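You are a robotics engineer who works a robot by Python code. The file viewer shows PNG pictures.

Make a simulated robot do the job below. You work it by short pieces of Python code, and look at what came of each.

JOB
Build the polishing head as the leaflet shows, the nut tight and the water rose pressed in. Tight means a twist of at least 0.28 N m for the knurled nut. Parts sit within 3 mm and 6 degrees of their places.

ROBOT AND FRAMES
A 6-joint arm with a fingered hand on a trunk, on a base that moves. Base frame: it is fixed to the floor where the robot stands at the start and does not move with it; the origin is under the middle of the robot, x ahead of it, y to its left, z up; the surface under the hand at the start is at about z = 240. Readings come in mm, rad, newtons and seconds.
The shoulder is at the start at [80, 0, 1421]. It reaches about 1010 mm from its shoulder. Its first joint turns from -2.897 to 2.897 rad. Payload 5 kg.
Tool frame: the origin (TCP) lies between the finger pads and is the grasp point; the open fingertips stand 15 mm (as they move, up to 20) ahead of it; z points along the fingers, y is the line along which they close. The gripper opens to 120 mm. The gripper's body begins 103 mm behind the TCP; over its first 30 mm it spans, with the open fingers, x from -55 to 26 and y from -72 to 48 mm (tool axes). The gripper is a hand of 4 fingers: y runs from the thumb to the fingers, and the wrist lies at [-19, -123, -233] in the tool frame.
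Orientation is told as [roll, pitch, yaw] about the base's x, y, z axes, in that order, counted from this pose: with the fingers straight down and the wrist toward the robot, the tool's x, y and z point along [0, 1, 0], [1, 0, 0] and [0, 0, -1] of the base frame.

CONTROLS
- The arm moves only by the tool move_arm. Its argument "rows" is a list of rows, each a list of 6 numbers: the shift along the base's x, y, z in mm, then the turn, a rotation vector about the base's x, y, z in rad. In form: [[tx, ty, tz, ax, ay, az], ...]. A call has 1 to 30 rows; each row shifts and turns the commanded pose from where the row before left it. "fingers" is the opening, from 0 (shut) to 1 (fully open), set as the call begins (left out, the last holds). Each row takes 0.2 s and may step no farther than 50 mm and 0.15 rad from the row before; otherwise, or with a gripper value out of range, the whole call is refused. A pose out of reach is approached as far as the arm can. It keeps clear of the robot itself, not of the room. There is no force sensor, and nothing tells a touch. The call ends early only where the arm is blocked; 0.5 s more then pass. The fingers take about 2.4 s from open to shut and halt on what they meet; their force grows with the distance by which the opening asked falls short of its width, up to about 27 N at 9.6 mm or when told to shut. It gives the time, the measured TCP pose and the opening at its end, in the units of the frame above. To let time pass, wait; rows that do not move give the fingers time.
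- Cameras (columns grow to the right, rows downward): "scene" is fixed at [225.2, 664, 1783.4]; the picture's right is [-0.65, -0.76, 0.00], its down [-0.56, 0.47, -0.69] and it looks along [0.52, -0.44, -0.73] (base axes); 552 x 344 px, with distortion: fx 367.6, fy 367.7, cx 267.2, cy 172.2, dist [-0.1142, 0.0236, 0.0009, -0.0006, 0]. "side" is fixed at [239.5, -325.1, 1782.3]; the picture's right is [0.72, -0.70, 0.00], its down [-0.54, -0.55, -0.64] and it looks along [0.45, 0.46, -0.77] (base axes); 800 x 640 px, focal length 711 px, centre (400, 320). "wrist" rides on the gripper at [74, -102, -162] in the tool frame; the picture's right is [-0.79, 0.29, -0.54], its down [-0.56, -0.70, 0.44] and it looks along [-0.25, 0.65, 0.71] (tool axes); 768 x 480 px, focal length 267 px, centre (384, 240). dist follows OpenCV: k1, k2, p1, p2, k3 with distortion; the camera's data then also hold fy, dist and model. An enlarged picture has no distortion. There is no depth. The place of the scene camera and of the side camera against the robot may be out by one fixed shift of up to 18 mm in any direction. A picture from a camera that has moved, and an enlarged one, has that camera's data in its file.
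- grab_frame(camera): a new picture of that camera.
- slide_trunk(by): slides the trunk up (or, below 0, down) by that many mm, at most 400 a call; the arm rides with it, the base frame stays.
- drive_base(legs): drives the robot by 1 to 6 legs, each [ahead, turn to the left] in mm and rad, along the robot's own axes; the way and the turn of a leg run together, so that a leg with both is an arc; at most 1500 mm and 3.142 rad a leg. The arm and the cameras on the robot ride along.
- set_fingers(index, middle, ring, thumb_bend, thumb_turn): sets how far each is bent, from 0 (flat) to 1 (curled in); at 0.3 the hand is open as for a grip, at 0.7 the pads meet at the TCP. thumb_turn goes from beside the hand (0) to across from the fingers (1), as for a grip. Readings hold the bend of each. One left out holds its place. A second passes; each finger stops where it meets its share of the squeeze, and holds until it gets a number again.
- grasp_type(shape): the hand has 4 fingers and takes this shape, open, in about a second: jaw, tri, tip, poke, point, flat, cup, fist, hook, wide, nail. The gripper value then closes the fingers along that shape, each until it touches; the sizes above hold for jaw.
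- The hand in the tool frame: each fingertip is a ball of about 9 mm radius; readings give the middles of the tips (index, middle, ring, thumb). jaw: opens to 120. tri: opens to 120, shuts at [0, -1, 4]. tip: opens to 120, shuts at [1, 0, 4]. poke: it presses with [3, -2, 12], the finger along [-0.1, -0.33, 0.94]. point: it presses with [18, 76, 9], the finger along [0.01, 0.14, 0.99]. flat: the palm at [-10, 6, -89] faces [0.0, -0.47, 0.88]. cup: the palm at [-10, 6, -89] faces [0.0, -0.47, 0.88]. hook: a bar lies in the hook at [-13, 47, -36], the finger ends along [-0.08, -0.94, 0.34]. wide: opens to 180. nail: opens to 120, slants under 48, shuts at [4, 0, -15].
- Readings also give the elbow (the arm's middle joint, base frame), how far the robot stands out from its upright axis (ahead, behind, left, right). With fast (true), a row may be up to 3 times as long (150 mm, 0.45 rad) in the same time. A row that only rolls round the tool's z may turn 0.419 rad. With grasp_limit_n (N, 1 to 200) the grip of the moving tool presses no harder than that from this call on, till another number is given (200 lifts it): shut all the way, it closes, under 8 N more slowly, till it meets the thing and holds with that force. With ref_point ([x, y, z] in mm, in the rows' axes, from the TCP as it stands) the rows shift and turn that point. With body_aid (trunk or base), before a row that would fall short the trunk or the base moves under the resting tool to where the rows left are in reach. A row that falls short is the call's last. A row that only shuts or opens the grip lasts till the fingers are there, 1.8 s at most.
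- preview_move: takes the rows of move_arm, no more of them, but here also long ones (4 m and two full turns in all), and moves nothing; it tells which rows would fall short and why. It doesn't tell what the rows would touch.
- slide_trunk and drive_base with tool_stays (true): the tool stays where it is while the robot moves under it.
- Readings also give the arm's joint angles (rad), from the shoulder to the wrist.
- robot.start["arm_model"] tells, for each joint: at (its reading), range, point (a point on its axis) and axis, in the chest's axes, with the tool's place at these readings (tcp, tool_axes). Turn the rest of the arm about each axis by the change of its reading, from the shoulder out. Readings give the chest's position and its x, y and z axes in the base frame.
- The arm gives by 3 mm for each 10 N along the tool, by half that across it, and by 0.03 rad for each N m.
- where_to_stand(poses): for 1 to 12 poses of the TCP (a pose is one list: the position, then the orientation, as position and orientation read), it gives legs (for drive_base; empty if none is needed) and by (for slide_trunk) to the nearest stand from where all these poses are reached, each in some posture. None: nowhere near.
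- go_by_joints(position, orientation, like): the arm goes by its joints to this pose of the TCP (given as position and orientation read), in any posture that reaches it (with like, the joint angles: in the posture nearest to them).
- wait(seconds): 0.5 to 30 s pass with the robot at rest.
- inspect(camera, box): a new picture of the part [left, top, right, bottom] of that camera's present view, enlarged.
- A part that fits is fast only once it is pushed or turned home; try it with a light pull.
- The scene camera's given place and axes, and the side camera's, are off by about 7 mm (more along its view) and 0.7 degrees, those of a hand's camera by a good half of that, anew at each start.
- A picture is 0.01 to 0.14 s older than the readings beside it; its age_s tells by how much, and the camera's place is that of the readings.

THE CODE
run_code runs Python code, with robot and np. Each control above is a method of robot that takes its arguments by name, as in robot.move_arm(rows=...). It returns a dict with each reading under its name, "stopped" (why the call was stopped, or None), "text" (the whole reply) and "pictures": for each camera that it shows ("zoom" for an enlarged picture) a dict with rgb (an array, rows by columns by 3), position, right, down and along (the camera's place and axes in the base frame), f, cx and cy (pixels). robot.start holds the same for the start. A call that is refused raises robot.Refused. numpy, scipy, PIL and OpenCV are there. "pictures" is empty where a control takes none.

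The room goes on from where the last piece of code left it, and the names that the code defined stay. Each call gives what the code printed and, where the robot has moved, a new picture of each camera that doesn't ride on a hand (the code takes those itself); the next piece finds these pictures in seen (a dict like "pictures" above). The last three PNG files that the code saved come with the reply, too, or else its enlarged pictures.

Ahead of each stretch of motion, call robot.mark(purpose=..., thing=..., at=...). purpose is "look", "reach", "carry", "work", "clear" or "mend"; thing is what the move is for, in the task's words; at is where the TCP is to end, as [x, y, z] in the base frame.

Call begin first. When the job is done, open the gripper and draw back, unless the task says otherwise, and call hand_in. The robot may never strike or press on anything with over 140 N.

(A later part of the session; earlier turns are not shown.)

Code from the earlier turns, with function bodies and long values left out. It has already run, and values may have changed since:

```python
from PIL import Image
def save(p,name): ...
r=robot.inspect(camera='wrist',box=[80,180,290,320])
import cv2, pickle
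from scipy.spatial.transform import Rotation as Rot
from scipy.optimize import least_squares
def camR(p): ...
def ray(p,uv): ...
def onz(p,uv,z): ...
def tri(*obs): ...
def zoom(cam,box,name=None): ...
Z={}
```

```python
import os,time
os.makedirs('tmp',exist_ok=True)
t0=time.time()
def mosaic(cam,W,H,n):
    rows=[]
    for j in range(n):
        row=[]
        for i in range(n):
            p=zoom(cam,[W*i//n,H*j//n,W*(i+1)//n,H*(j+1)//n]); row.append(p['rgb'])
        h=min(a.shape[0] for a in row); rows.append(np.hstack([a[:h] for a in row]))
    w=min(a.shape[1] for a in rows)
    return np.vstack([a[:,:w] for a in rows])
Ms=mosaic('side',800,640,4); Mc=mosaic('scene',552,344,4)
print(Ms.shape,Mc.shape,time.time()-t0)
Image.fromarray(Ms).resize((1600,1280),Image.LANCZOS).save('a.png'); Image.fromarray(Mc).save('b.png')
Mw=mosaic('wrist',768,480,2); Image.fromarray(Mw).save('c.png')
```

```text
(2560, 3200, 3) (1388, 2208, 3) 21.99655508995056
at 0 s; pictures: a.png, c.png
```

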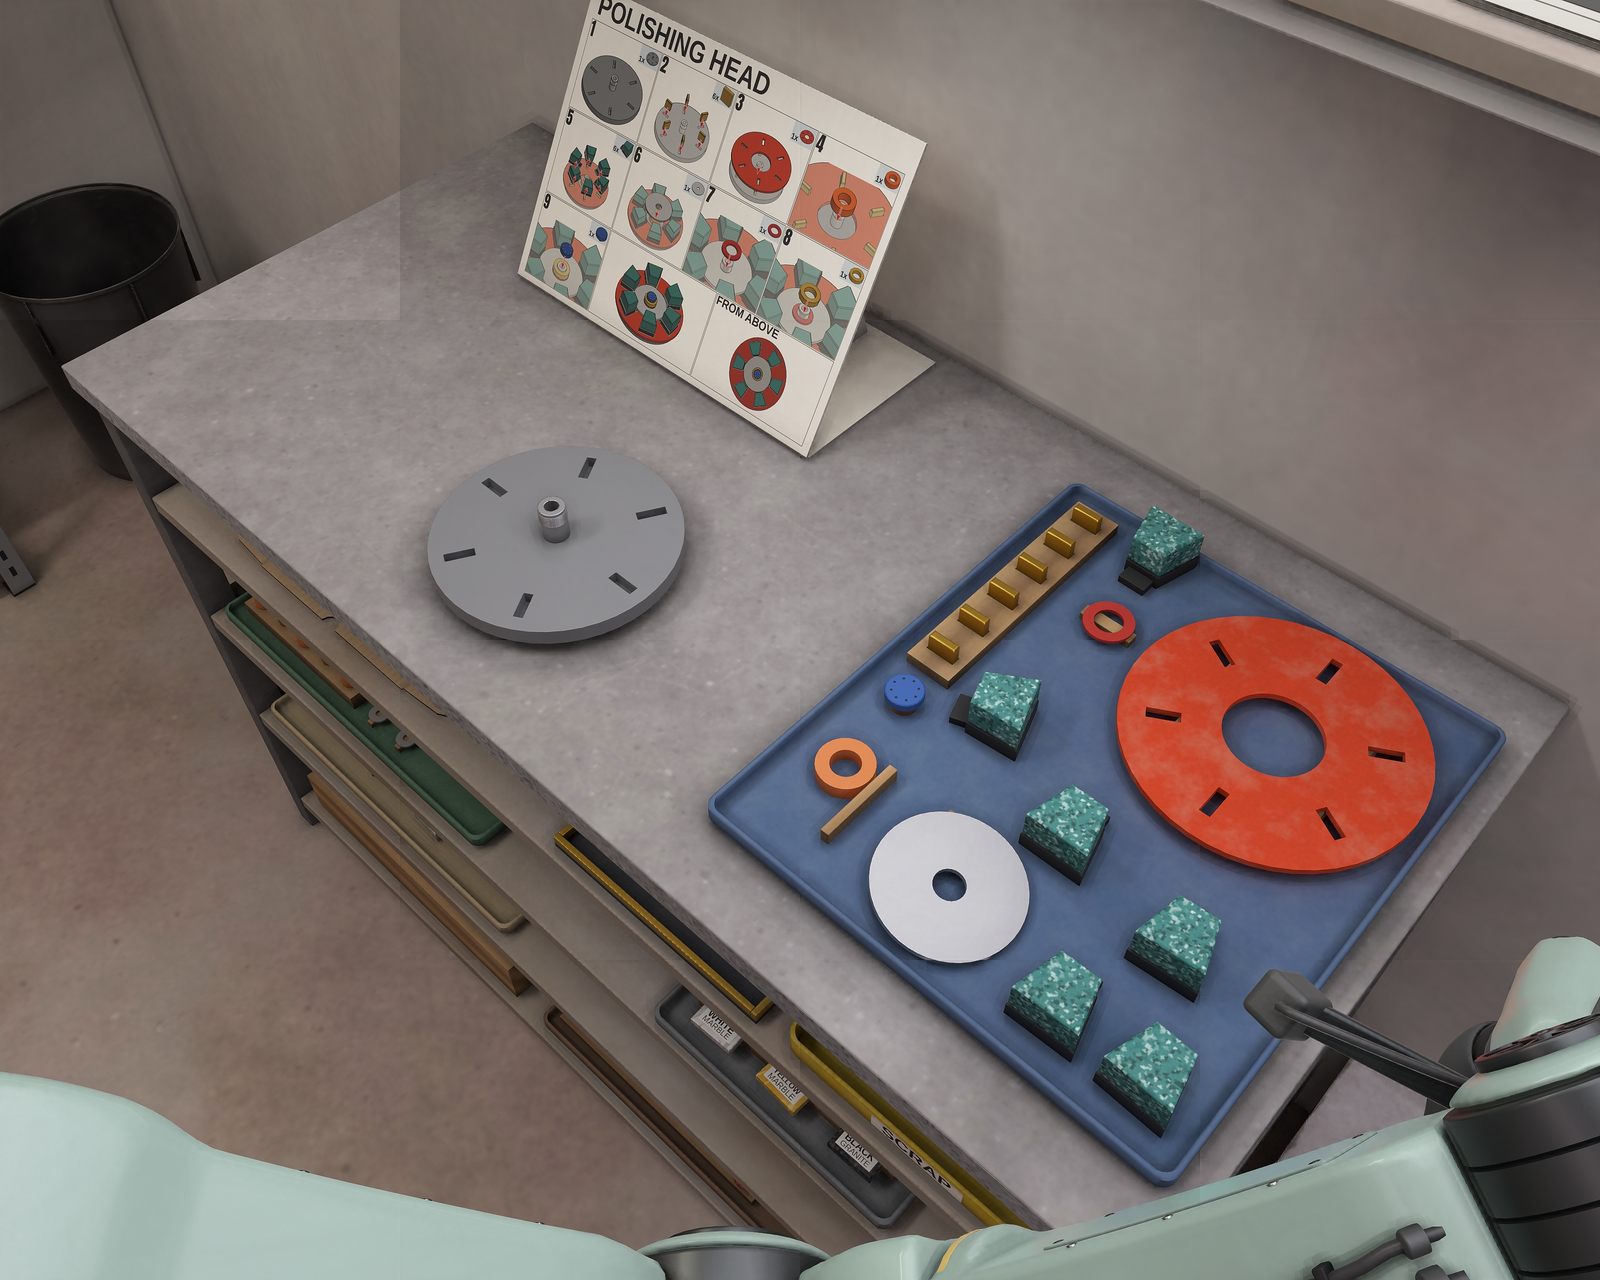

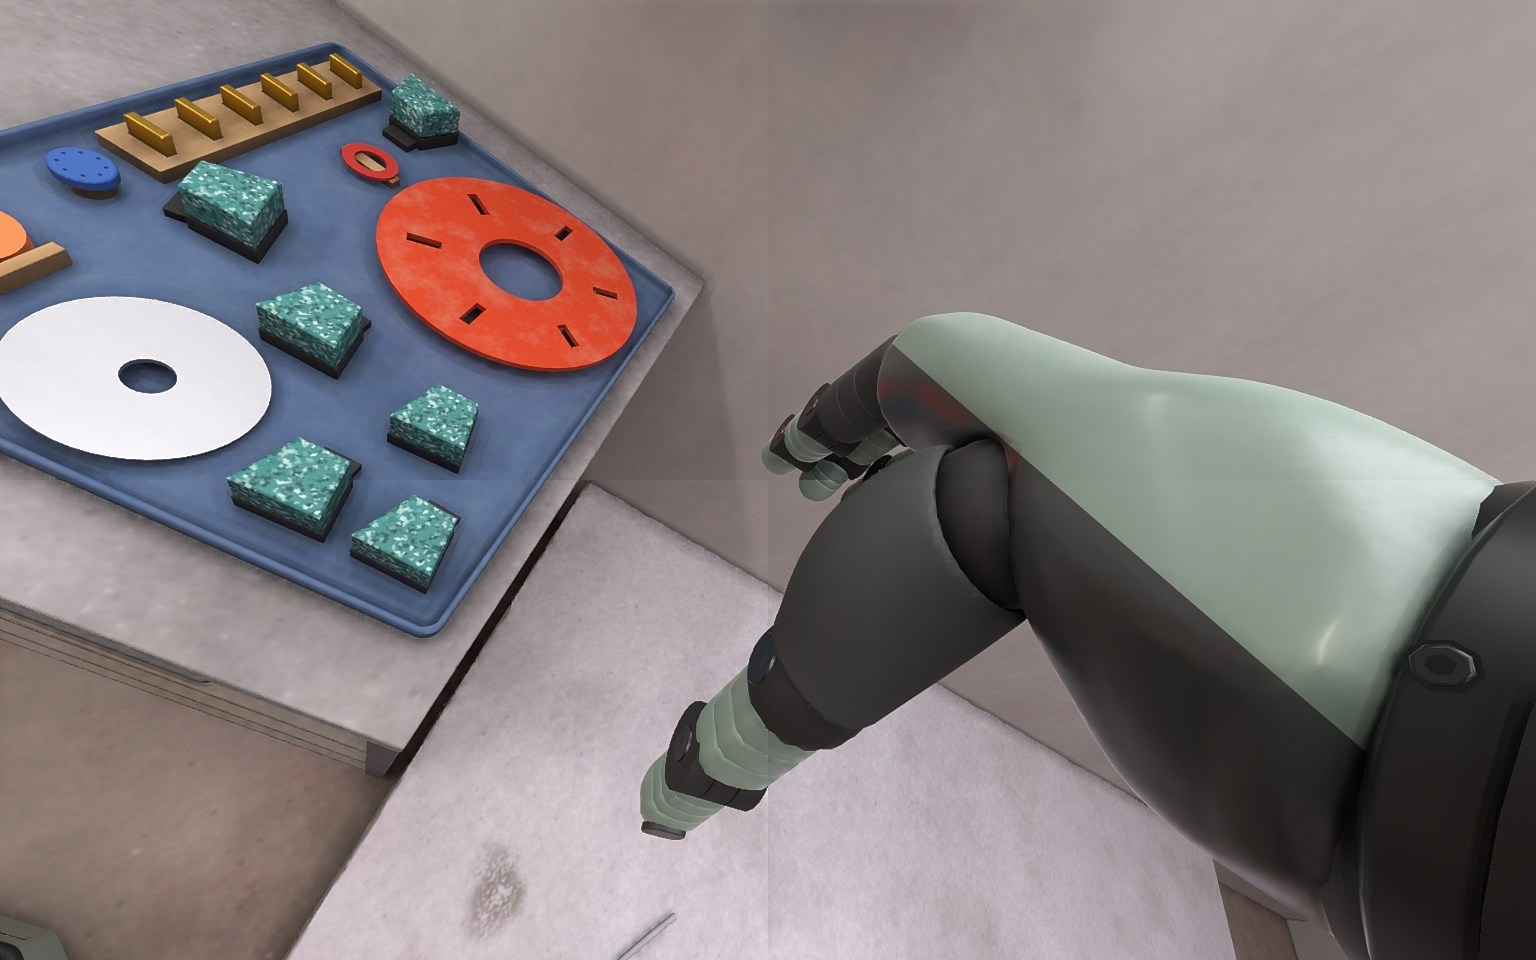

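View /workdir/runs/start0/b.png

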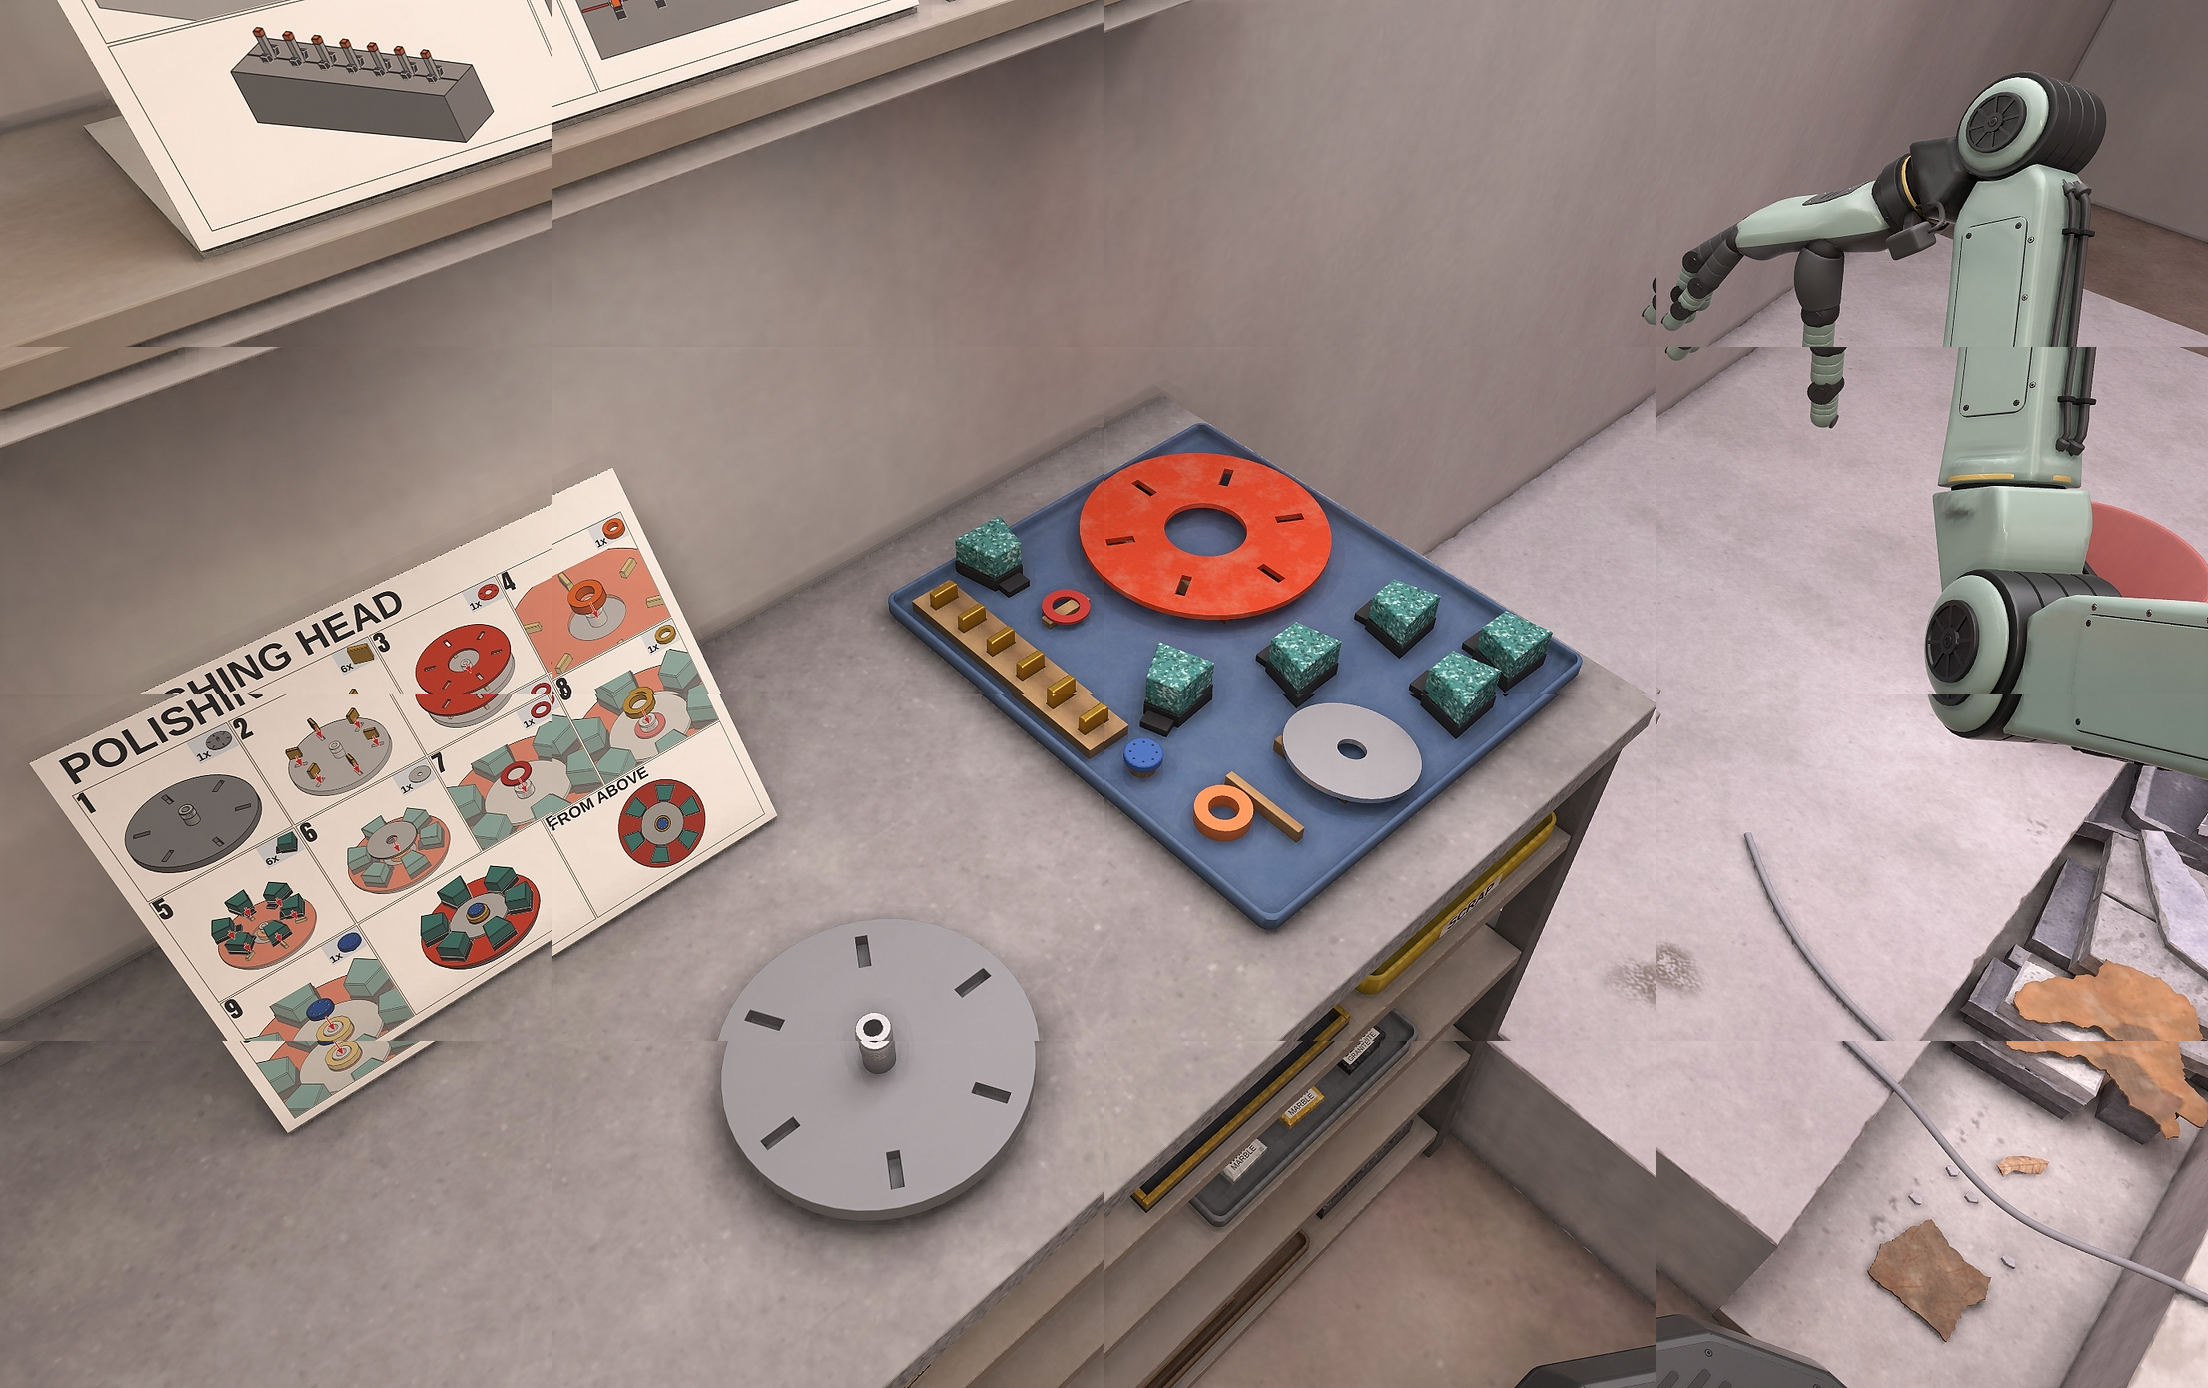

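```python
S0=robot.start['pictures']['side']; C0=robot.start['pictures']['scene']
W0=robot.grab_frame(camera='wrist')['pictures']['wrist']
def plane(p,a,b):
    o,d1=ray(p,a);_,d2=ray(p,b);n=np.cross(d1,d2);n/=np.linalg.norm(n);return n,n@o
def line2(p1,a1,b1,p2,a2,b2):
    n1,c1=plane(p1,a1,b1);n2,c2=plane(p2,a2,b2)
    d=np.cross(n1,n2);d/=np.linalg.norm(d)
    X=np.linalg.solve(np.array([n1,n2,[0,1,0]]),[c1,c2,100]);return X,d
# shelf front edges: assume along y
for nm,sa,ca in [('lower lip',(700,43),(100,88)),('front',(750,41),(100,72))]:
    o1,d1=ray(S0,sa);o2,d2=ray(C0,ca)
    A=np.array([[d1[0],-d2[0]],[d1[2],-d2[2]]]);t=np.linalg.solve(A,(o2-o1)[[0,2]])
    print(nm,o1+t[0]*d1,o2+t[1]*d2)
print('tray corners')
for s,c in [((355,405),(319,229)),((538,243),(222,150)),((752,369),(300,105)),((584,592),(396,165))]:
    print(tri((S0,s),(C0,c)))
for s in [(32,183),(270,300+92),(450,575),(785,350),(268,62)]: print('bench',onz(S0,s,868))
print('bench corner',onz(C0,(414,176),868))
for c in [(370,258),(445,310),(500,213),(356,138)]: print('step',onz(C0,c,240))
for c in [(382,343),(415,330),(460,343)]: print('base',onz(C0,c,300),onz(C0,c,200))
print('leaflet',tri((S0,(403,228)),(C0,(194,204))),tri((S0,(463,72)),(C0,(153,116))),tri((S0,(259,136)),(C0,(70,280))))
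```

```text
lower lip [  80.37 -387.98 1868.93] [  80.37  693.57 1868.93]
front [   5.35 -401.83 1902.79] [   5.35  712.27 1902.79]
tray corners
(array([601.41, 143.02, 873.72]), [1.5, 1.5])
(array([1066.54,  166.84,  878.99]), [1.0, 1.0])
(array([1089.46, -242.52,  872.26]), [2.5, 2.5])
(array([ 620.44, -265.86,  867.09]), [2.6, 2.6])
bench [490.38 982.62 868.  ]
bench [523.96 254.7  868.  ]
bench [ 516.77 -132.48  868.  ]
bench [1169.9  -260.42  868.  ]
bench [1100.89 1012.86  868.  ]
bench corner [ 543.74 -268.85  868.  ]
step [ 587.99 -287.    240.  ]
step [ 195.11 -335.9   240.  ]
step [  283.07 -1049.89   240.  ]
step [1200.45 -901.53  240.  ]
base [291.98  13.   300.  ] [296.48 -30.89 200.  ]
base [ 233.62 -129.46  300.  ] [ 234.19 -182.95  200.  ]
base [  75.44 -222.84  300.  ] [  65.34 -282.62  200.  ]
leaflet (array([928.26, 374.62, 868.25]), [0.1, 0.1]) (array([1072.35,  377.02, 1132.11]), [3.4, 3.4]) (array([909.89, 787.36, 875.9 ]), [6.3, 6.3])
at 0 s; pictures: none, as the robot has not moved
```

```python
print('shelf back',[ (lambda o,d:o+d*(1150-o[0])/d[0])(*ray(C0,c)) for c in [(2,33),(25,25)]])
for z in [1350,1400,1450]: print(z,'shelf front top',onz(C0,(100,65),z),onz(C0,(100,88),z-40))
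AM=robot.start['arm_model']
q0=np.array(AM['at']);AX=np.array(AM['axis']);PT=np.array(AM['point']);RNG=np.array(AM['range'])
T0p=np.array(AM['tcp']);T0R=np.array(AM['tool_axes']).T
R0=np.array([[0,1,0],[1,0,0],[0,0,-1]],float).T
def ori2R(o): return Rot.from_euler('xyz',o).as_matrix()@R0
def R2ori(R): return Rot.from_matrix(R@R0.T).as_euler('xyz')
def Rz(a): return Rot.from_rotvec([0,0,a]).as_matrix()
J=[0,1,3,4,5,6]
def fk(q,full=False):
    R=np.eye(3);t=np.zeros(3);pts=[];axs=[]
    for i in J:
        pts.append(R@PT[i]+t);axs.append(R@AX[i])
        Ri=cv2.Rodrigues(AX[i]/np.linalg.norm(AX[i])*(q[i]-q0[i]))[0]
        t=R@(PT[i]-Ri@PT[i])+t;R=R@Ri
    if full: return R@T0p+t,R@T0R,np.array(pts),np.array(axs)
    return R@T0p+t,R@T0R
def ik(p,R,q,n=60):
    q=np.array(q,float)
    for k in range(n):
        pp,RR,pts,axs=fk(q,True)
        e=np.r_[(p-pp)/300,cv2.Rodrigues(R@RR.T)[0].ravel()]
        if np.linalg.norm(e)<1e-4: break
        Jm=np.vstack([np.cross(axs,pp-pts).T/300,axs.T])
        dq=Jm.T@np.linalg.solve(Jm@Jm.T+1e-4*np.eye(6),e)
        m=np.abs(dq).max()
        if m>.25: dq*=.25/m
        q[J]+=dq; q=np.clip(q,RNG[:,0],RNG[:,1])
    return q,np.linalg.norm(e)
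def toChest(p,R,st):
    x,y,h,z=st; M=Rz(-h); return M@(np.array(p)-[x,y,z]),M@R
def yawscan(p,st):
    out=[]
    pc,Rc=toChest(p,ori2R([0,0,0]),st)
    best=None
    for y0 in [0,30,-30]:
        pc,Rc=toChest(p,ori2R([0,0,np.radians(y0)]),st)
        q,e=ik(pc,Rc,qs)
        if e<1e-3: best=(y0,q);break
    if best is None: return None
    for s in (-1,1):
        y,q=best
        while abs(y)<200:
            pc,Rc=toChest(p,ori2R([0,0,np.radians(y+5*s)]),st)
            q2,e=ik(pc,Rc,q,15)
            if e>1e-3 or np.abs(q2-q).max()>0.5: break
            y+=5*s;q=q2
        out.append(y)
    return out
qs=q0.copy()
pts={'hub':[690,440,900],'hubfar':[770,480,900],'hubnear':[610,400,900],'key6':[1040,130,890],'key1':[840,125,890],'ring':[900,-110,885],'segfar':[1040,70,890],'segR':[670,-210,890],'disc':[675,-30,880]}
for st in [(0,0,0,1421),(150,0,0,1421),(150,0,0,1250),(180,150,0,1421),(180,150,0,1300),(180,150,0,1200),(180,100,0.5,1300)]:
    print(st,{k:yawscan(p,st) for k,p in pts.items()})
```

```text
shelf back [array([1150.  ,  634.49, 1454.07]), array([1150.  ,  584.14, 1454.81])]
1350 shelf front top [1054.    476.66 1350.  ] [1026.82  500.31 1310.  ]
1400 shelf front top [ 958.38  498.28 1400.  ] [ 942.15  517.6  1360.  ]
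1450 shelf front top [ 862.77  519.89 1450.  ] [ 857.49  534.89 1410.  ]
(0, 0, 0, 1421) {'hub': [-30, 80], 'hubfar': None, 'hubnear': [-70, 125], 'key6': None, 'key1': [-45, 45], 'ring': None, 'segfar': None, 'segR': [-140, 85], 'disc': [-140, 120]}
(150, 0, 0, 1421) {'hub': [-75, 145], 'hubfar': [-35, 100], 'hubnear': [-50, 155], 'key6': None, 'key1': [-115, 120], 'ring': [-105, 70], 'segfar': [-10, 0], 'segR': [-115, 70], 'disc': [-90, 85]}
(150, 0, 0, 1250) {'hub': [-30, 130], 'hubfar': [-60, 125], 'hubnear': [-5, 105], 'key6': [-45, 45], 'key1': [-60, 95], 'ring': [-100, 95], 'segfar': [-50, 45], 'segR': [-65, 15], 'disc': [-40, 35]}
(180, 150, 0, 1421) {'hub': [-55, 130], 'hubfar': [-105, 150], 'hubnear': [-45, 120], 'key6': [-50, 25], 'key1': [-115, 135], 'ring': [-110, 50], 'segfar': [-50, 20], 'segR': [-140, 70], 'disc': [-110, 70]}
(180, 150, 0, 1300) {'hub': [-25, 100], 'hubfar': [-45, 120], 'hubnear': [-10, 85], 'key6': [-70, 50], 'key1': [-75, 80], 'ring': [-130, 70], 'segfar': [-70, 45], 'segR': [-110, 30], 'disc': [-80, 35]}
(180, 150, 0, 1200) {'hub': None, 'hubfar': [-15, 90], 'hubnear': None, 'key6': [-80, 55], 'key1': [-45, 50], 'ring': [-105, 80], 'segfar': [-80, 50], 'segR': [-70, -5], 'disc': None}
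(180, 100, 0.5, 1300) {'hub': [-30, 100], 'hubfar': [-45, 130], 'hubnear': [-15, 85], 'key6': [-65, 45], 'key1': [-75, 85], 'ring': [-130, 70], 'segfar': [-65, 40], 'segR': [-105, 35], 'disc': [-80, 35]}
at 0 s; pictures: none, as the robot has not moved
```

```python
from scipy.ndimage import map_coordinates, gaussian_filter
def rod(v): return cv2.Rodrigues(np.array(v,float))[0]
CORR={'side':np.zeros(6),'scene':np.zeros(6),'wrist':np.zeros(6)}
def whichcam(p):
    if 'cam' in p: return p['cam']
    P=np.array(p['position'])
    return 'side' if np.allclose(P,S0['position'],atol=1) else 'scene' if np.allclose(P,C0['position'],atol=1) else 'wrist'
def pose(p,corr=None):
    c=(corr or CORR)[whichcam(p)]
    if '_R' not in p: p['_R']=camR(p)
    R=p['_R'];t=np.array(p['position'],float)
    t=t+R.T@c[:3];R=rod(c[3:]/1000).T@R
    d=(corr or {}).get(p.get('id'),p.get('dw'))
    if d is not None:
        t=t+d[:3];R=R@rod(d[3:]/1000).T
    return R,t
def proj(p,X,corr=None):
    R,t=pose(p,corr);Y=(np.atleast_2d(X)-t)@R.T
    return np.c_[p['f']*Y[:,0]/Y[:,2]+p['cx'],p.get('fy',p['f'])*Y[:,1]/Y[:,2]+p['cy']]
def ray(p,uv):
    uv=np.array(uv,float)
    if p.get('dist') is not None and np.any(p['dist']):
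        K=np.array([[p['f'],0,p['cx']],[0,p.get('fy',p['f']),p['cy']],[0,0,1]])
        x,y=cv2.undistortPoints(uv.reshape(1,1,2),K,np.array(p['dist'],float)).ravel()
    else:
        x=(uv[0]-p['cx'])/p['f']; y=(uv[1]-p['cy'])/p.get('fy',p['f'])
    R,t=pose(p);d=R.T@np.array([x,y,1]);return t,d/np.linalg.norm(d)
def circ(c,r,n=72,R=np.eye(3),a0=0,a1=2*np.pi):
    a=a0+(np.arange(n)+.5)/n*(a1-a0)
    return np.array(c)+np.c_[r*np.cos(a),r*np.sin(a),0*a]@R.T, np.c_[-np.sin(a),np.cos(a),0*a]@R.T
def seg(a,b,n=6,m=.15):
    a=np.array(a,float);b=np.array(b,float);s=np.linspace(m,1-m,n)[:,None]
    return a+(b-a)*s,np.tile((b-a)/np.linalg.norm(b-a),(n,1))
def poly(V,n=6,m=.15): return cat([seg(V[i],V[(i+1)%len(V)],n,m) for i in range(len(V))])
def cat(L): return np.vstack([l[0] for l in L]),np.vstack([l[1] for l in L])
def findedges(p,E,L,thr=3.0,corr=None):
    if '_g' not in p: p['_g']=gaussian_filter(p['rgb'].astype(np.float32),(.7,.7,0))
    X,T=E;u=proj(p,X,corr);v=proj(p,X+.1*T,corr)-u;v/=np.linalg.norm(v,axis=1)[:,None]+1e-12;n=np.c_[-v[:,1],v[:,0]]
    s=np.arange(-L-1,L+1.01,.25);prof=0
    for k in (-1.5,0,1.5):
        P=u[:,None]+n[:,None]*s[None,:,None]+k*v[:,None]-.5
        prof=prof+np.stack([map_coordinates(p['_g'][...,c],[P[...,1],P[...,0]],order=1,mode='nearest') for c in range(3)],-1)/3
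    g=np.linalg.norm(prof[:,4:]-prof[:,:-4],axis=2);ss=s[2:-2]
    w=g*np.exp(-.5*(ss/(L*.9))**2)
    i=w.argmax(1);H,W=p['rgb'].shape[:2];off=np.zeros(len(u))
    for j in range(len(u)):
        a,b=max(0,i[j]-4),min(len(ss),i[j]+5);gg=np.maximum(g[j,a:b]-.6*g[j,i[j]],0)+1e-9;off[j]=(gg*ss[a:b]).sum()/gg.sum()
    ok=(g[np.arange(len(u)),i]>thr)&(np.abs(off)<L)&(u[:,0]>3)&(u[:,1]>3)&(u[:,0]<W-3)&(u[:,1]<H-3)
    if p.get('mask') is not None:
        ok&=p['mask'][np.clip(u[:,1].astype(int),0,H-1),np.clip(u[:,0].astype(int),0,W-1)]
    return u+n*off[:,None],n,ok
def draw(p,Es,name,pts=None,crop=None,sc=1):
    im=p['rgb'].copy()
    if sc!=1: im=cv2.resize(im,None,fx=sc,fy=sc,interpolation=cv2.INTER_CUBIC)
    for k,E in enumerate(Es):
        for u in proj(p,E[0])*sc-.5:
            if np.abs(u).max()<1e4: cv2.circle(im,(int(u[0]*16),int(u[1]*16)),16,[(0,255,0),(255,0,255),(0,255,255),(255,255,0)][k%4],-1,cv2.LINE_AA,4)
    if crop: im=im[crop[1]*sc:crop[3]*sc,crop[0]*sc:crop[2]*sc]
    if name: Image.fromarray(im).save(name)
    return im
def fit(x0,free,views,prior=None,Ls=(10,6,3,2),verbose=True,thr=3.0):
    # x0 dict name->value ; views: list of (pic, fn(x)->E); camera corrections may be in x ('side','scene','wrist', pic ids)
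    x={k:np.array(v,float) for k,v in x0.items()}
    def pack(x): return np.concatenate([np.ravel(x[k]) for k in free])
    def unpack(v):
        y=dict(x);i=0
        for k in free: n=x[k].size;y[k]=v[i:i+n].reshape(x[k].shape);i+=n
        return y
    def cr(y): return {**CORR,**y}
    for L in Ls:
        M=[findedges(p,f(x),L,thr,cr(x)) for p,f in views]
        def res(v,sep=False):
            y=unpack(v);c=cr(y)
            r=[((proj(p,f(y)[0],c)-m[0])*m[1]).sum(1)[m[2]] for (p,f),m in zip(views,M)]
            if sep: return r
            if prior: r.append(np.ravel(prior(y)))
            return np.concatenate(r)
        npr=len(np.ravel(prior(x))) if prior else 0
        def loss(z):
            rho=np.array([np.log1p(z),1/(1+z),-1/(1+z)**2])
            if npr: rho[0,-npr:]=z[-npr:];rho[1,-npr:]=1;rho[2,-npr:]=0
            return rho
        s=least_squares(res,pack(x),loss=loss,f_scale=max(.6,L/4),x_scale='jac',max_nfev=25);x=unpack(s.x)
    if verbose: print('fit',[(len(r),round(float(np.median(np.abs(r))),2) if len(r) else None) for r in res(s.x,True)])
    return x
def slots(c,yaw,r0,r1,w,R=np.eye(3),n=5):
    L=[]
    for k in range(6):
        M=R@Rz(yaw+k*np.pi/3)
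        V=[np.array(c)+M@[a,b,0] for a,b in [(r0,-w/2),(r1,-w/2),(r1,w/2),(r0,w/2)]]
        L+= [seg(V[0],V[1],n),seg(V[1],V[2],2,.33),seg(V[2],V[3],n),seg(V[3],V[0],2,.33)]
    return cat(L)
# coarse bundle with hand-picked points
hs=[(473,127),(644,248),(567,435),(302,494),(132,359),(225,179)]
hc=[(137,139),(225,77),(324,105),(343,201),(253,273),(145,239)]
hc=[(137,139),(225,77),(324,105),(343,201),(253,273),(145,239)]
for a,b in zip(hs,hc): print(tri((Z['s_hub'],a),(Z['c_hub'],b)))
rs=[(271,140),(509,181),(637,365),(513,519),(254,471),(141,277)]
rc=[(186,119),(311,104),(407,165),(379,249),(245,267),(150,199)]; rc=[rc[5]]+rc[:5]
rw=[(339,232),(459,273),(518,357),(465,418),(331,386),(263,283)]
for a,b,c in zip(rs,rc,rw): print(tri((Z['s_ring'],a),(Z['c_ring'],b)),tri((Z['s_ring'],a),(Z['c_ring'],b),(Z['w_ring'],c)))
```

```text
(array([762.88, 486.03, 891.27]), [4.1, 4.1])
(array([766.42, 401.11, 891.26]), [3.5, 3.5])
(array([695.08, 355.33, 890.01]), [3.0, 3.0])
(array([620.27, 394.96, 888.52]), [2.8, 2.8])
(array([616.81, 480.01, 888.39]), [3.5, 3.5])
(array([688.27, 525.83, 889.6 ]), [4.2, 4.2])
(array([989.11, -43.4 , 891.9 ]), [0.0, 0.0]) (array([986.61, -42.71, 888.04]), [4.4, 4.6, 8.9])
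(array([1033.91, -114.32,  892.21]), [0.3, 0.3]) (array([1031.93, -113.62,  887.96]), [4.6, 4.3, 8.8])
(array([ 994.7 , -189.32,  891.34]), [1.5, 1.5]) (array([ 992.79, -188.68,  887.85]), [5.2, 2.6, 7.6])
(array([ 911.35, -193.58,  890.  ]), [1.5, 1.5]) (array([ 908.67, -192.94,  887.09]), [5.4, 2.6, 7.9])
(array([ 866.54, -122.47,  889.32]), [1.1, 1.1]) (array([ 863.48, -121.94,  886.91]), [5.0, 2.8, 7.8])
(array([906.11, -47.22, 889.93]), [0.1, 0.1]) (array([903.06, -46.64, 887.07]), [4.3, 4.1, 8.4])
at 0 s; pictures: none, as the robot has not moved
```

```python
Z['c_hub']=zoom('scene',[172,222,272,308])
Z['w_ring']=zoom('wrist',[180,80,330,190])
def hubE(x):
    c=x['hub'][:3];return cat([circ(c,x['hubd'][0],90),slots(c,x['hub'][3],*x['hubd'][1:4])])
def ringE(x):
    c=x['ring'][:3];return cat([circ(c,x['ringd'][0],90),circ(c,x['ringd'][4],40),slots(c,x['ring'][3],*x['ringd'][1:4])])
X0=dict(hub=[691.6,440.6,889.8,np.radians(32.5)],hubd=[112,72,98,9],ring=[950.3,-118.4,890.8,np.radians(2.8)],ringd=[115,70,97,10,36],side=np.zeros(6),scene=np.zeros(6),wrist=np.zeros(6))
# point bundle first
c_hub_old=zoom('scene',[160,215,300,310]); w_ring_old=zoom('wrist',[150,20,360,190])
def ptres(v):
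    c={'side':v[0:6],'scene':v[6:12],'wrist':v[12:18]};h=v[18:22];g=v[22:26];r=v[26]
    a=h[3]-np.arange(6)*np.pi/3; H=h[:3]+np.c_[r*np.cos(a),r*np.sin(a),0*a]
    a=g[3]+np.pi/3-np.arange(6)*np.pi/3; G=g[:3]+np.c_[r*np.cos(a),r*np.sin(a),0*a]
    return np.concatenate([(proj(Z['s_hub'],H,c)-hs).ravel(),(proj(c_hub_old,H,c)-hc).ravel(),(proj(Z['s_ring'],G,c)-rs).ravel(),(proj(Z['c_ring'],G,c)-rc).ravel(),(proj(w_ring_old,G,c)-rw).ravel(),v[:12]/np.tile([8,8,10,7,7,7],2),v[12:18]/[2.5,2.5,3,4,4,4]])
s=least_squares(ptres,np.r_[np.zeros(18),X0['hub'],X0['ring'],85]);print(s.x,np.abs(s.fun).max())
X0.update(side=s.x[:6],scene=s.x[6:12],wrist=s.x[12:18],hub=s.x[18:22],ring=s.x[22:26])
def camprior(x): return np.r_[x['side']/[8,8,10,7,7,7],x['scene']/[8,8,10,7,7,7],x['wrist']/[2.5,2.5,3,4,4,4]]
for k in CORR: CORR[k]=np.array(X0[k])
draw(Z['s_hub'],[hubE(X0)],'a.png');draw(Z['s_ring'],[ringE(X0)],'b.png');draw(Z['w_ring'],[ringE(X0)],'c.png')
```

```text
[  -5.98    2.9     0.72   -2.82    0.8     4.81    3.36   12.06    3.79    1.37    0.35  -14.98    1.39   -1.17    0.16   -0.88    2.58    2.7   682.43
  440.35  884.87    0.57  946.58 -117.73  881.53    0.05   84.73] 2.1400759752894607
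at 0 s; pictures: a.png, b.png, c.png
```

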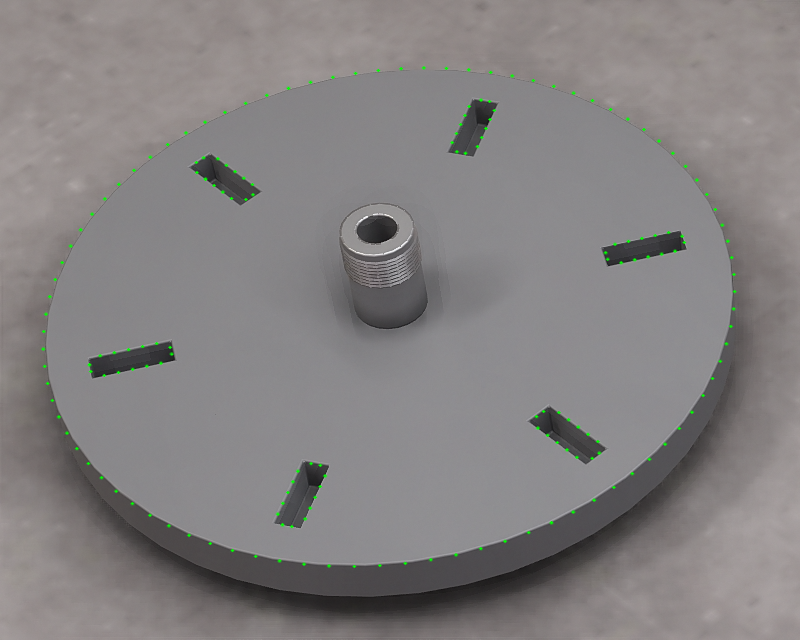

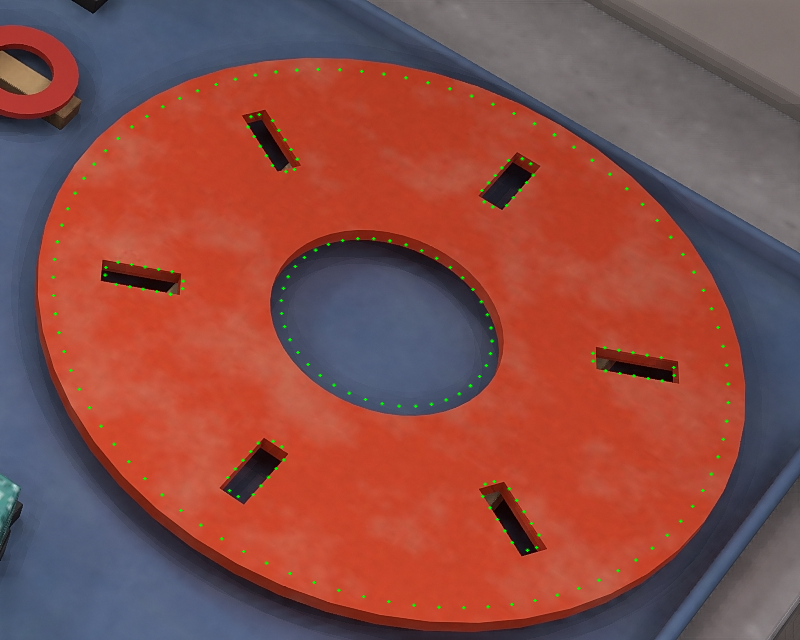

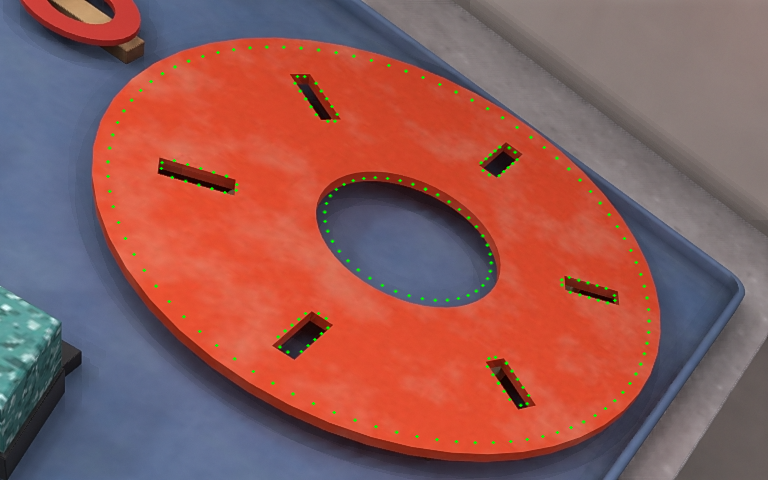

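```python
X0['ringd']=np.array([120,71.5,98.5,10,39.5]);X0['hubd']=np.array([111.5,71.5,98.2,9.5])
V0=[(Z['s_hub'],hubE),(Z['c_hub'],hubE),(Z['s_ring'],ringE),(Z['c_ring'],ringE),(Z['w_ring'],ringE)]
X1=fit(X0,['hub','hubd','ring','ringd','side','scene','wrist'],V0,camprior,Ls=(4,3,2,1.5))
for k,v in X1.items(): print(k,v)
for k in CORR: CORR[k]=np.array(X1[k])
Z['s_k1']=zoom('side',[445,270,545,350],'a.png');Z['c_k']=zoom('scene',[218,135,308,200],'b.png');Z['w_k']=zoom('wrist',[40,15,200,115],'c.png')
```

```text
fit [(174, 0.15), (174, 0.12), (214, 0.11), (214, 0.07), (214, 0.08)]
hub [680.68 439.21 882.65   0.57]
hubd [111.18  71.25  98.07   8.96]
ring [ 945.17 -118.78  881.1     0.05]
ringd [120.43  70.97  98.41   9.48  39.76]
side [-6.57  3.96  0.63 -3.96  1.05  3.03]
scene [  4.6   16.57   5.08   4.3    0.49 -15.61]
wrist [ 1.78 -1.59  0.1  -4.3   0.79  2.83]
at 0 s; pictures: a.png, b.png, c.png
```

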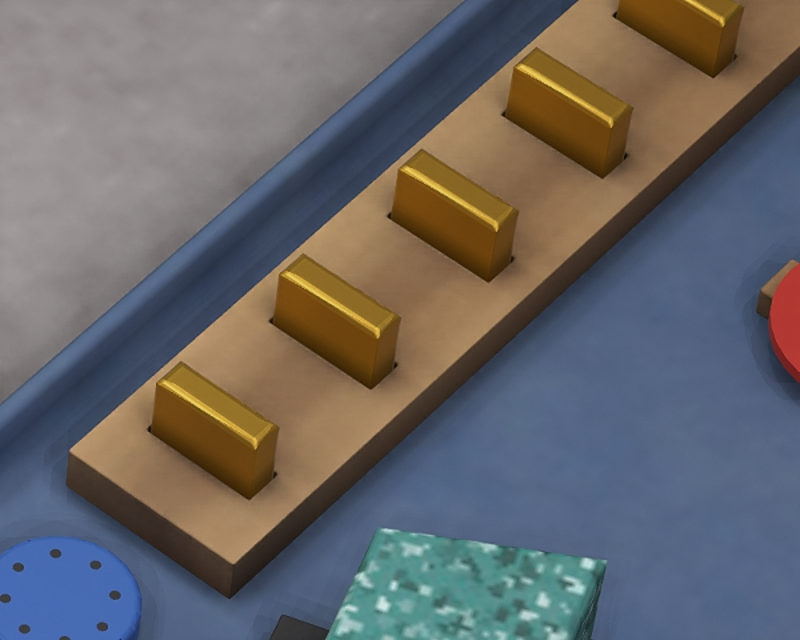

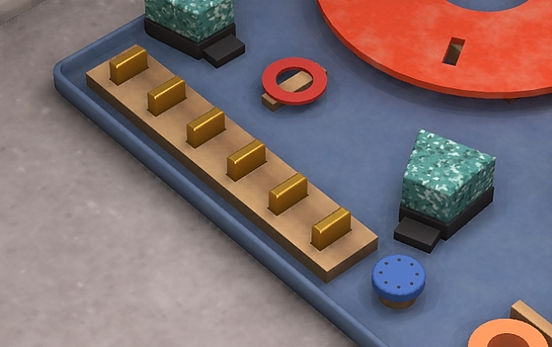

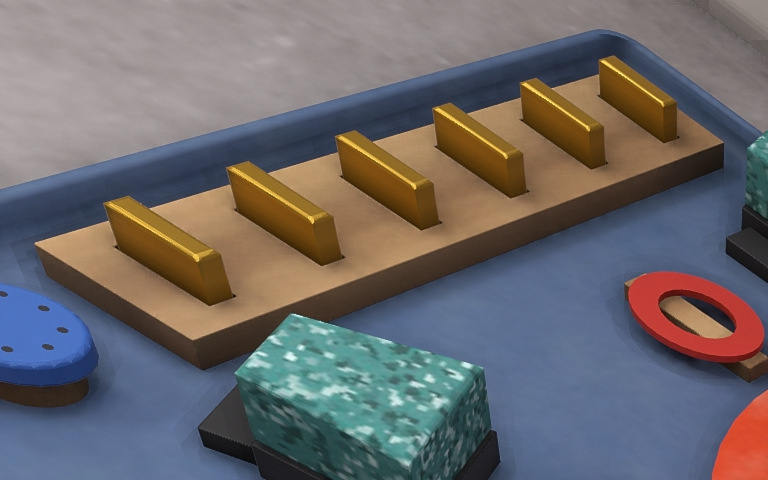

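```python
T=lambda n,*o: print(n,*tri(*o))
sk,ck,wk,sK=Z['s_k1'],Z['c_k'],Z['w_k'],Z['s_keys']
T('rack top near-left',(sk,(70,452)),(ck,(328,271)),(wk,(35,244)))
T('rack top near-right',(sk,(233,565)),(ck,(378,238)),(wk,(192,341)))
T('rack bot near-right',(sk,(230,598)),(ck,(377,249)),(wk,(204,370)))
T('rack top far-right',(sK,(571,138)),(wk,(724,144)))
T('rack top far-left',(sK,(472,79)),(ck,(86,73)))
T('key1 top',(sk,(216,403)),(ck,(331,218)),(wk,(163,228)))
T('key6 top',(sK,(494,104)),(ck,(128,56)),(wk,(638,78)))
sr=Z['s_rose']
T('rose',(sr,(370,146)),(ck,(399,272)))
cd=Z['c_disc']
T('spacer',(sr,(195,365)),(cd,(100,248)))
T('washer',(sK,(548,378)),(ck,(294,78)),(wk,(696,313)))
T('barA1',(sr,(329,370)),(cd,(113,192))); T('barA2',(sr,(121,563)),(cd,(225,280)))
T('barA bot',(sr,(141,605)),(cd,(223,292)))
T('barB',(sr,(508,503)),(cd,(190,136)))
T('disc',(Z['s_disc'],(383.5,340.5)),(cd,(299.5,158)),(Z['w_disc'],(253,302)))
T('post',(Z['s_hub'],(377,228)),(c_hub_old,(234,146)))
Z['s_sA']=zoom('side',[495,455,630,575],'a.png');Z['c_sA']=zoom('scene',[310,135,400,192],'b.png');Z['w_sA']=zoom('wrist',[100,185,260,300],'c.png')
```

```text
rack top near-left [808.11 140.26 871.31] [0.1, 0.1, 0.1]
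rack top near-right [810.38  97.74 870.37] [0.2, 0.2, 0.0]
rack bot near-right [810.85  97.5  859.38] [0.1, 0.0, 0.1]
rack top far-right [1049.76  109.51  869.46] [0.0, 0.0]
rack top far-left [1046.97  152.01  870.71] [0.1, 0.1]
key1 top [829.24 120.14 886.84] [0.6, 0.7, 0.4]
key6 top [1028.03  129.97  887.2 ] [0.3, 0.1, 0.3]
rose [774.41 112.35 879.75] [0.5, 0.5]
spacer [693.02  98.42 873.17] [0.2, 0.2]
washer [954.3   46.29 870.69] [0.5, 0.8, 0.7]
barA1 [713.37  70.35 879.02] [0.0, 0.0]
barA2 [634.49  66.96 878.76] [0.3, 0.3]
barA bot [637.3   62.1  861.74] [0.6, 0.6]
barB [715.56  10.7  879.76] [0.2, 0.2]
disc [670.29 -28.58 873.27] [0.0, 0.2, 0.2]
post [681.09 439.45 917.17] [0.2, 0.2]
at 0 s; pictures: a.png, b.png, c.png
```

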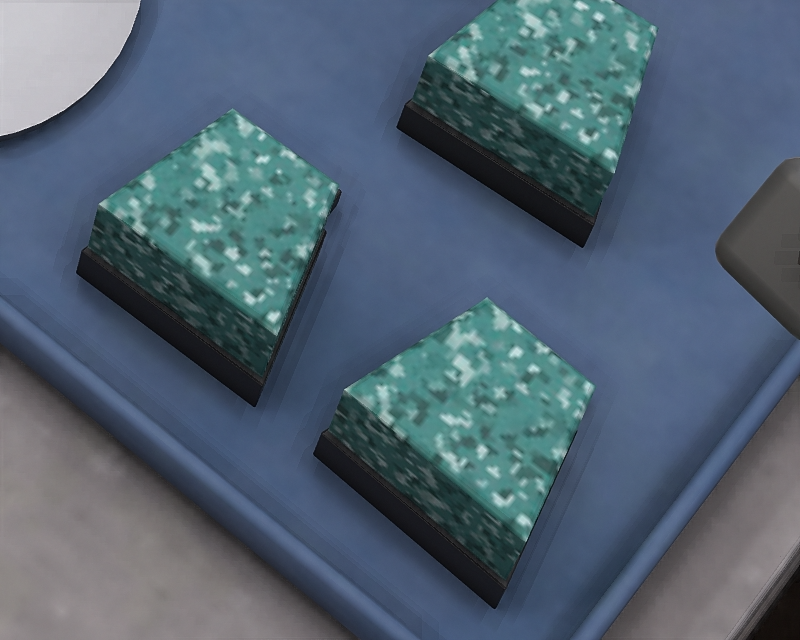

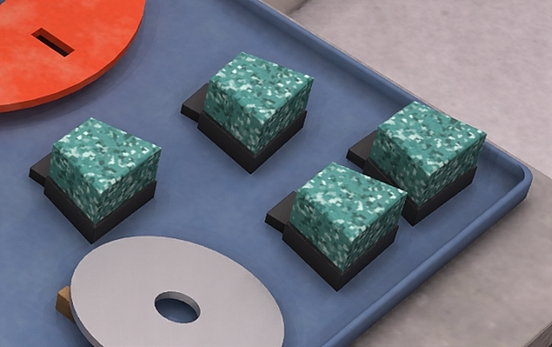

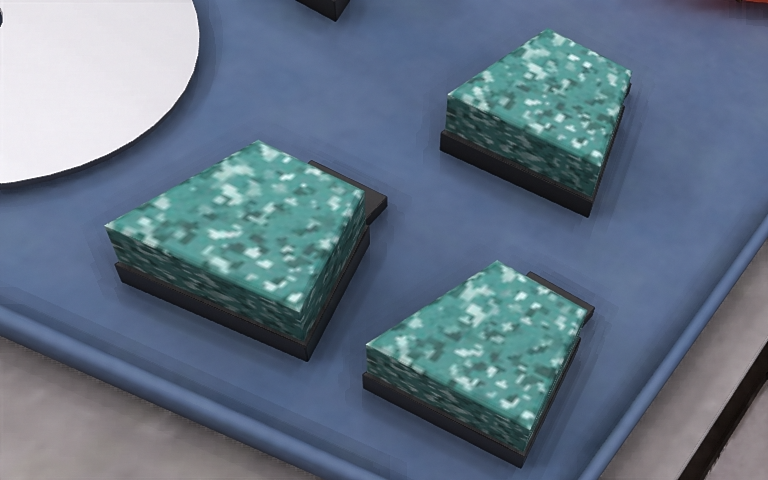

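```python
sa,ca,wa=Z['s_sA'],Z['c_sA'],Z['w_sA']
T('top outer L',(sa,(98,205)),(ca,(332,224)),(wa,(105,226)))
T('top outer R',(sa,(277,337)),(ca,(407,194)),(wa,(298,311)))
T('top inner L',(sa,(232,108)),(ca,(297,191)),(wa,(258,140)))
T('top inner R',(sa,(338,187)),(ca,(339,161)),(wa,(364,192)))
T('shoe bot outer L',(sa,(77,272)),(ca,(335,291)),(wa,(122,283)))
T('shoe top outer L',(sa,(83,249)),(ca,(338,269)),(wa,(115,263)))
T('shoe bot outer R',(sa,(255,407)),(wa,(308,361)))
T('shoe top outer R',(sa,(263,383)),(wa,(307,345)))
T('tab top tip L',(ca,(266,213)),(wa,(311,160)))
T('tab top tip R',(sa,(341,191)),(wa,(387,197)))
print('shoe inner L bot',onz(ca,(283,239),859.5),'tab bot tip L',onz(ca,(265,223),859.5))
def discE(x):
    R=rod([*x['disc'][3:5],0]);c=x['disc'][:3]
    return cat([circ(c,x['discd'][0],72,R),circ(c,x['discd'][1],24,R)])
xd=dict(disc=[670.3,-28.6,873.3,0.2,0],discd=[57,12])
xd=fit(xd,['disc','discd'],[(Z['s_disc'],discE),(Z['c_disc'],discE),(Z['w_disc'],discE)],Ls=(14,8,4,2,1.5));print(xd)
draw(Z['s_disc'],[discE(xd)],'a.png');draw(Z['c_disc'],[discE(xd)],'b.png',sc=2)
```

```text
top outer L [ 634.82 -116.99  899.71] [4.8, 9.5, 4.7]
top outer R [ 634.55 -170.56  898.94] [0.3, 0.1, 0.3]
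top inner L [ 674.56 -124.41  899.14] [0.2, 0.1, 0.1]
top inner R [ 674.5  -157.87  902.87] [0.5, 1.1, 1.0]
shoe bot outer L [ 629.69 -116.83  859.23] [0.2, 0.8, 0.7]
shoe top outer L [ 630.32 -117.1   874.66] [1.3, 2.6, 1.2]
shoe bot outer R [ 634.23 -171.63  858.68] [0.1, 0.1]
shoe top outer R [ 635.09 -171.22  871.09] [0.0, 0.0]
tab top tip L [ 690.86 -126.56  866.56] [0.3, 0.3]
tab top tip R [ 693.1  -151.67  865.58] [0.1, 0.1]
shoe inner L bot [ 675.07 -124.69  859.5 ] tab bot tip L [ 689.93 -126.31  859.5 ]
fit [(96, 0.24), (96, 0.16), (88, 0.26)]
{'disc': array([670.4 , -28.7 , 873.25,   0.15,   0.01]), 'discd': array([58.75, 12.63])}
at 0 s; pictures: a.png, b.png
```

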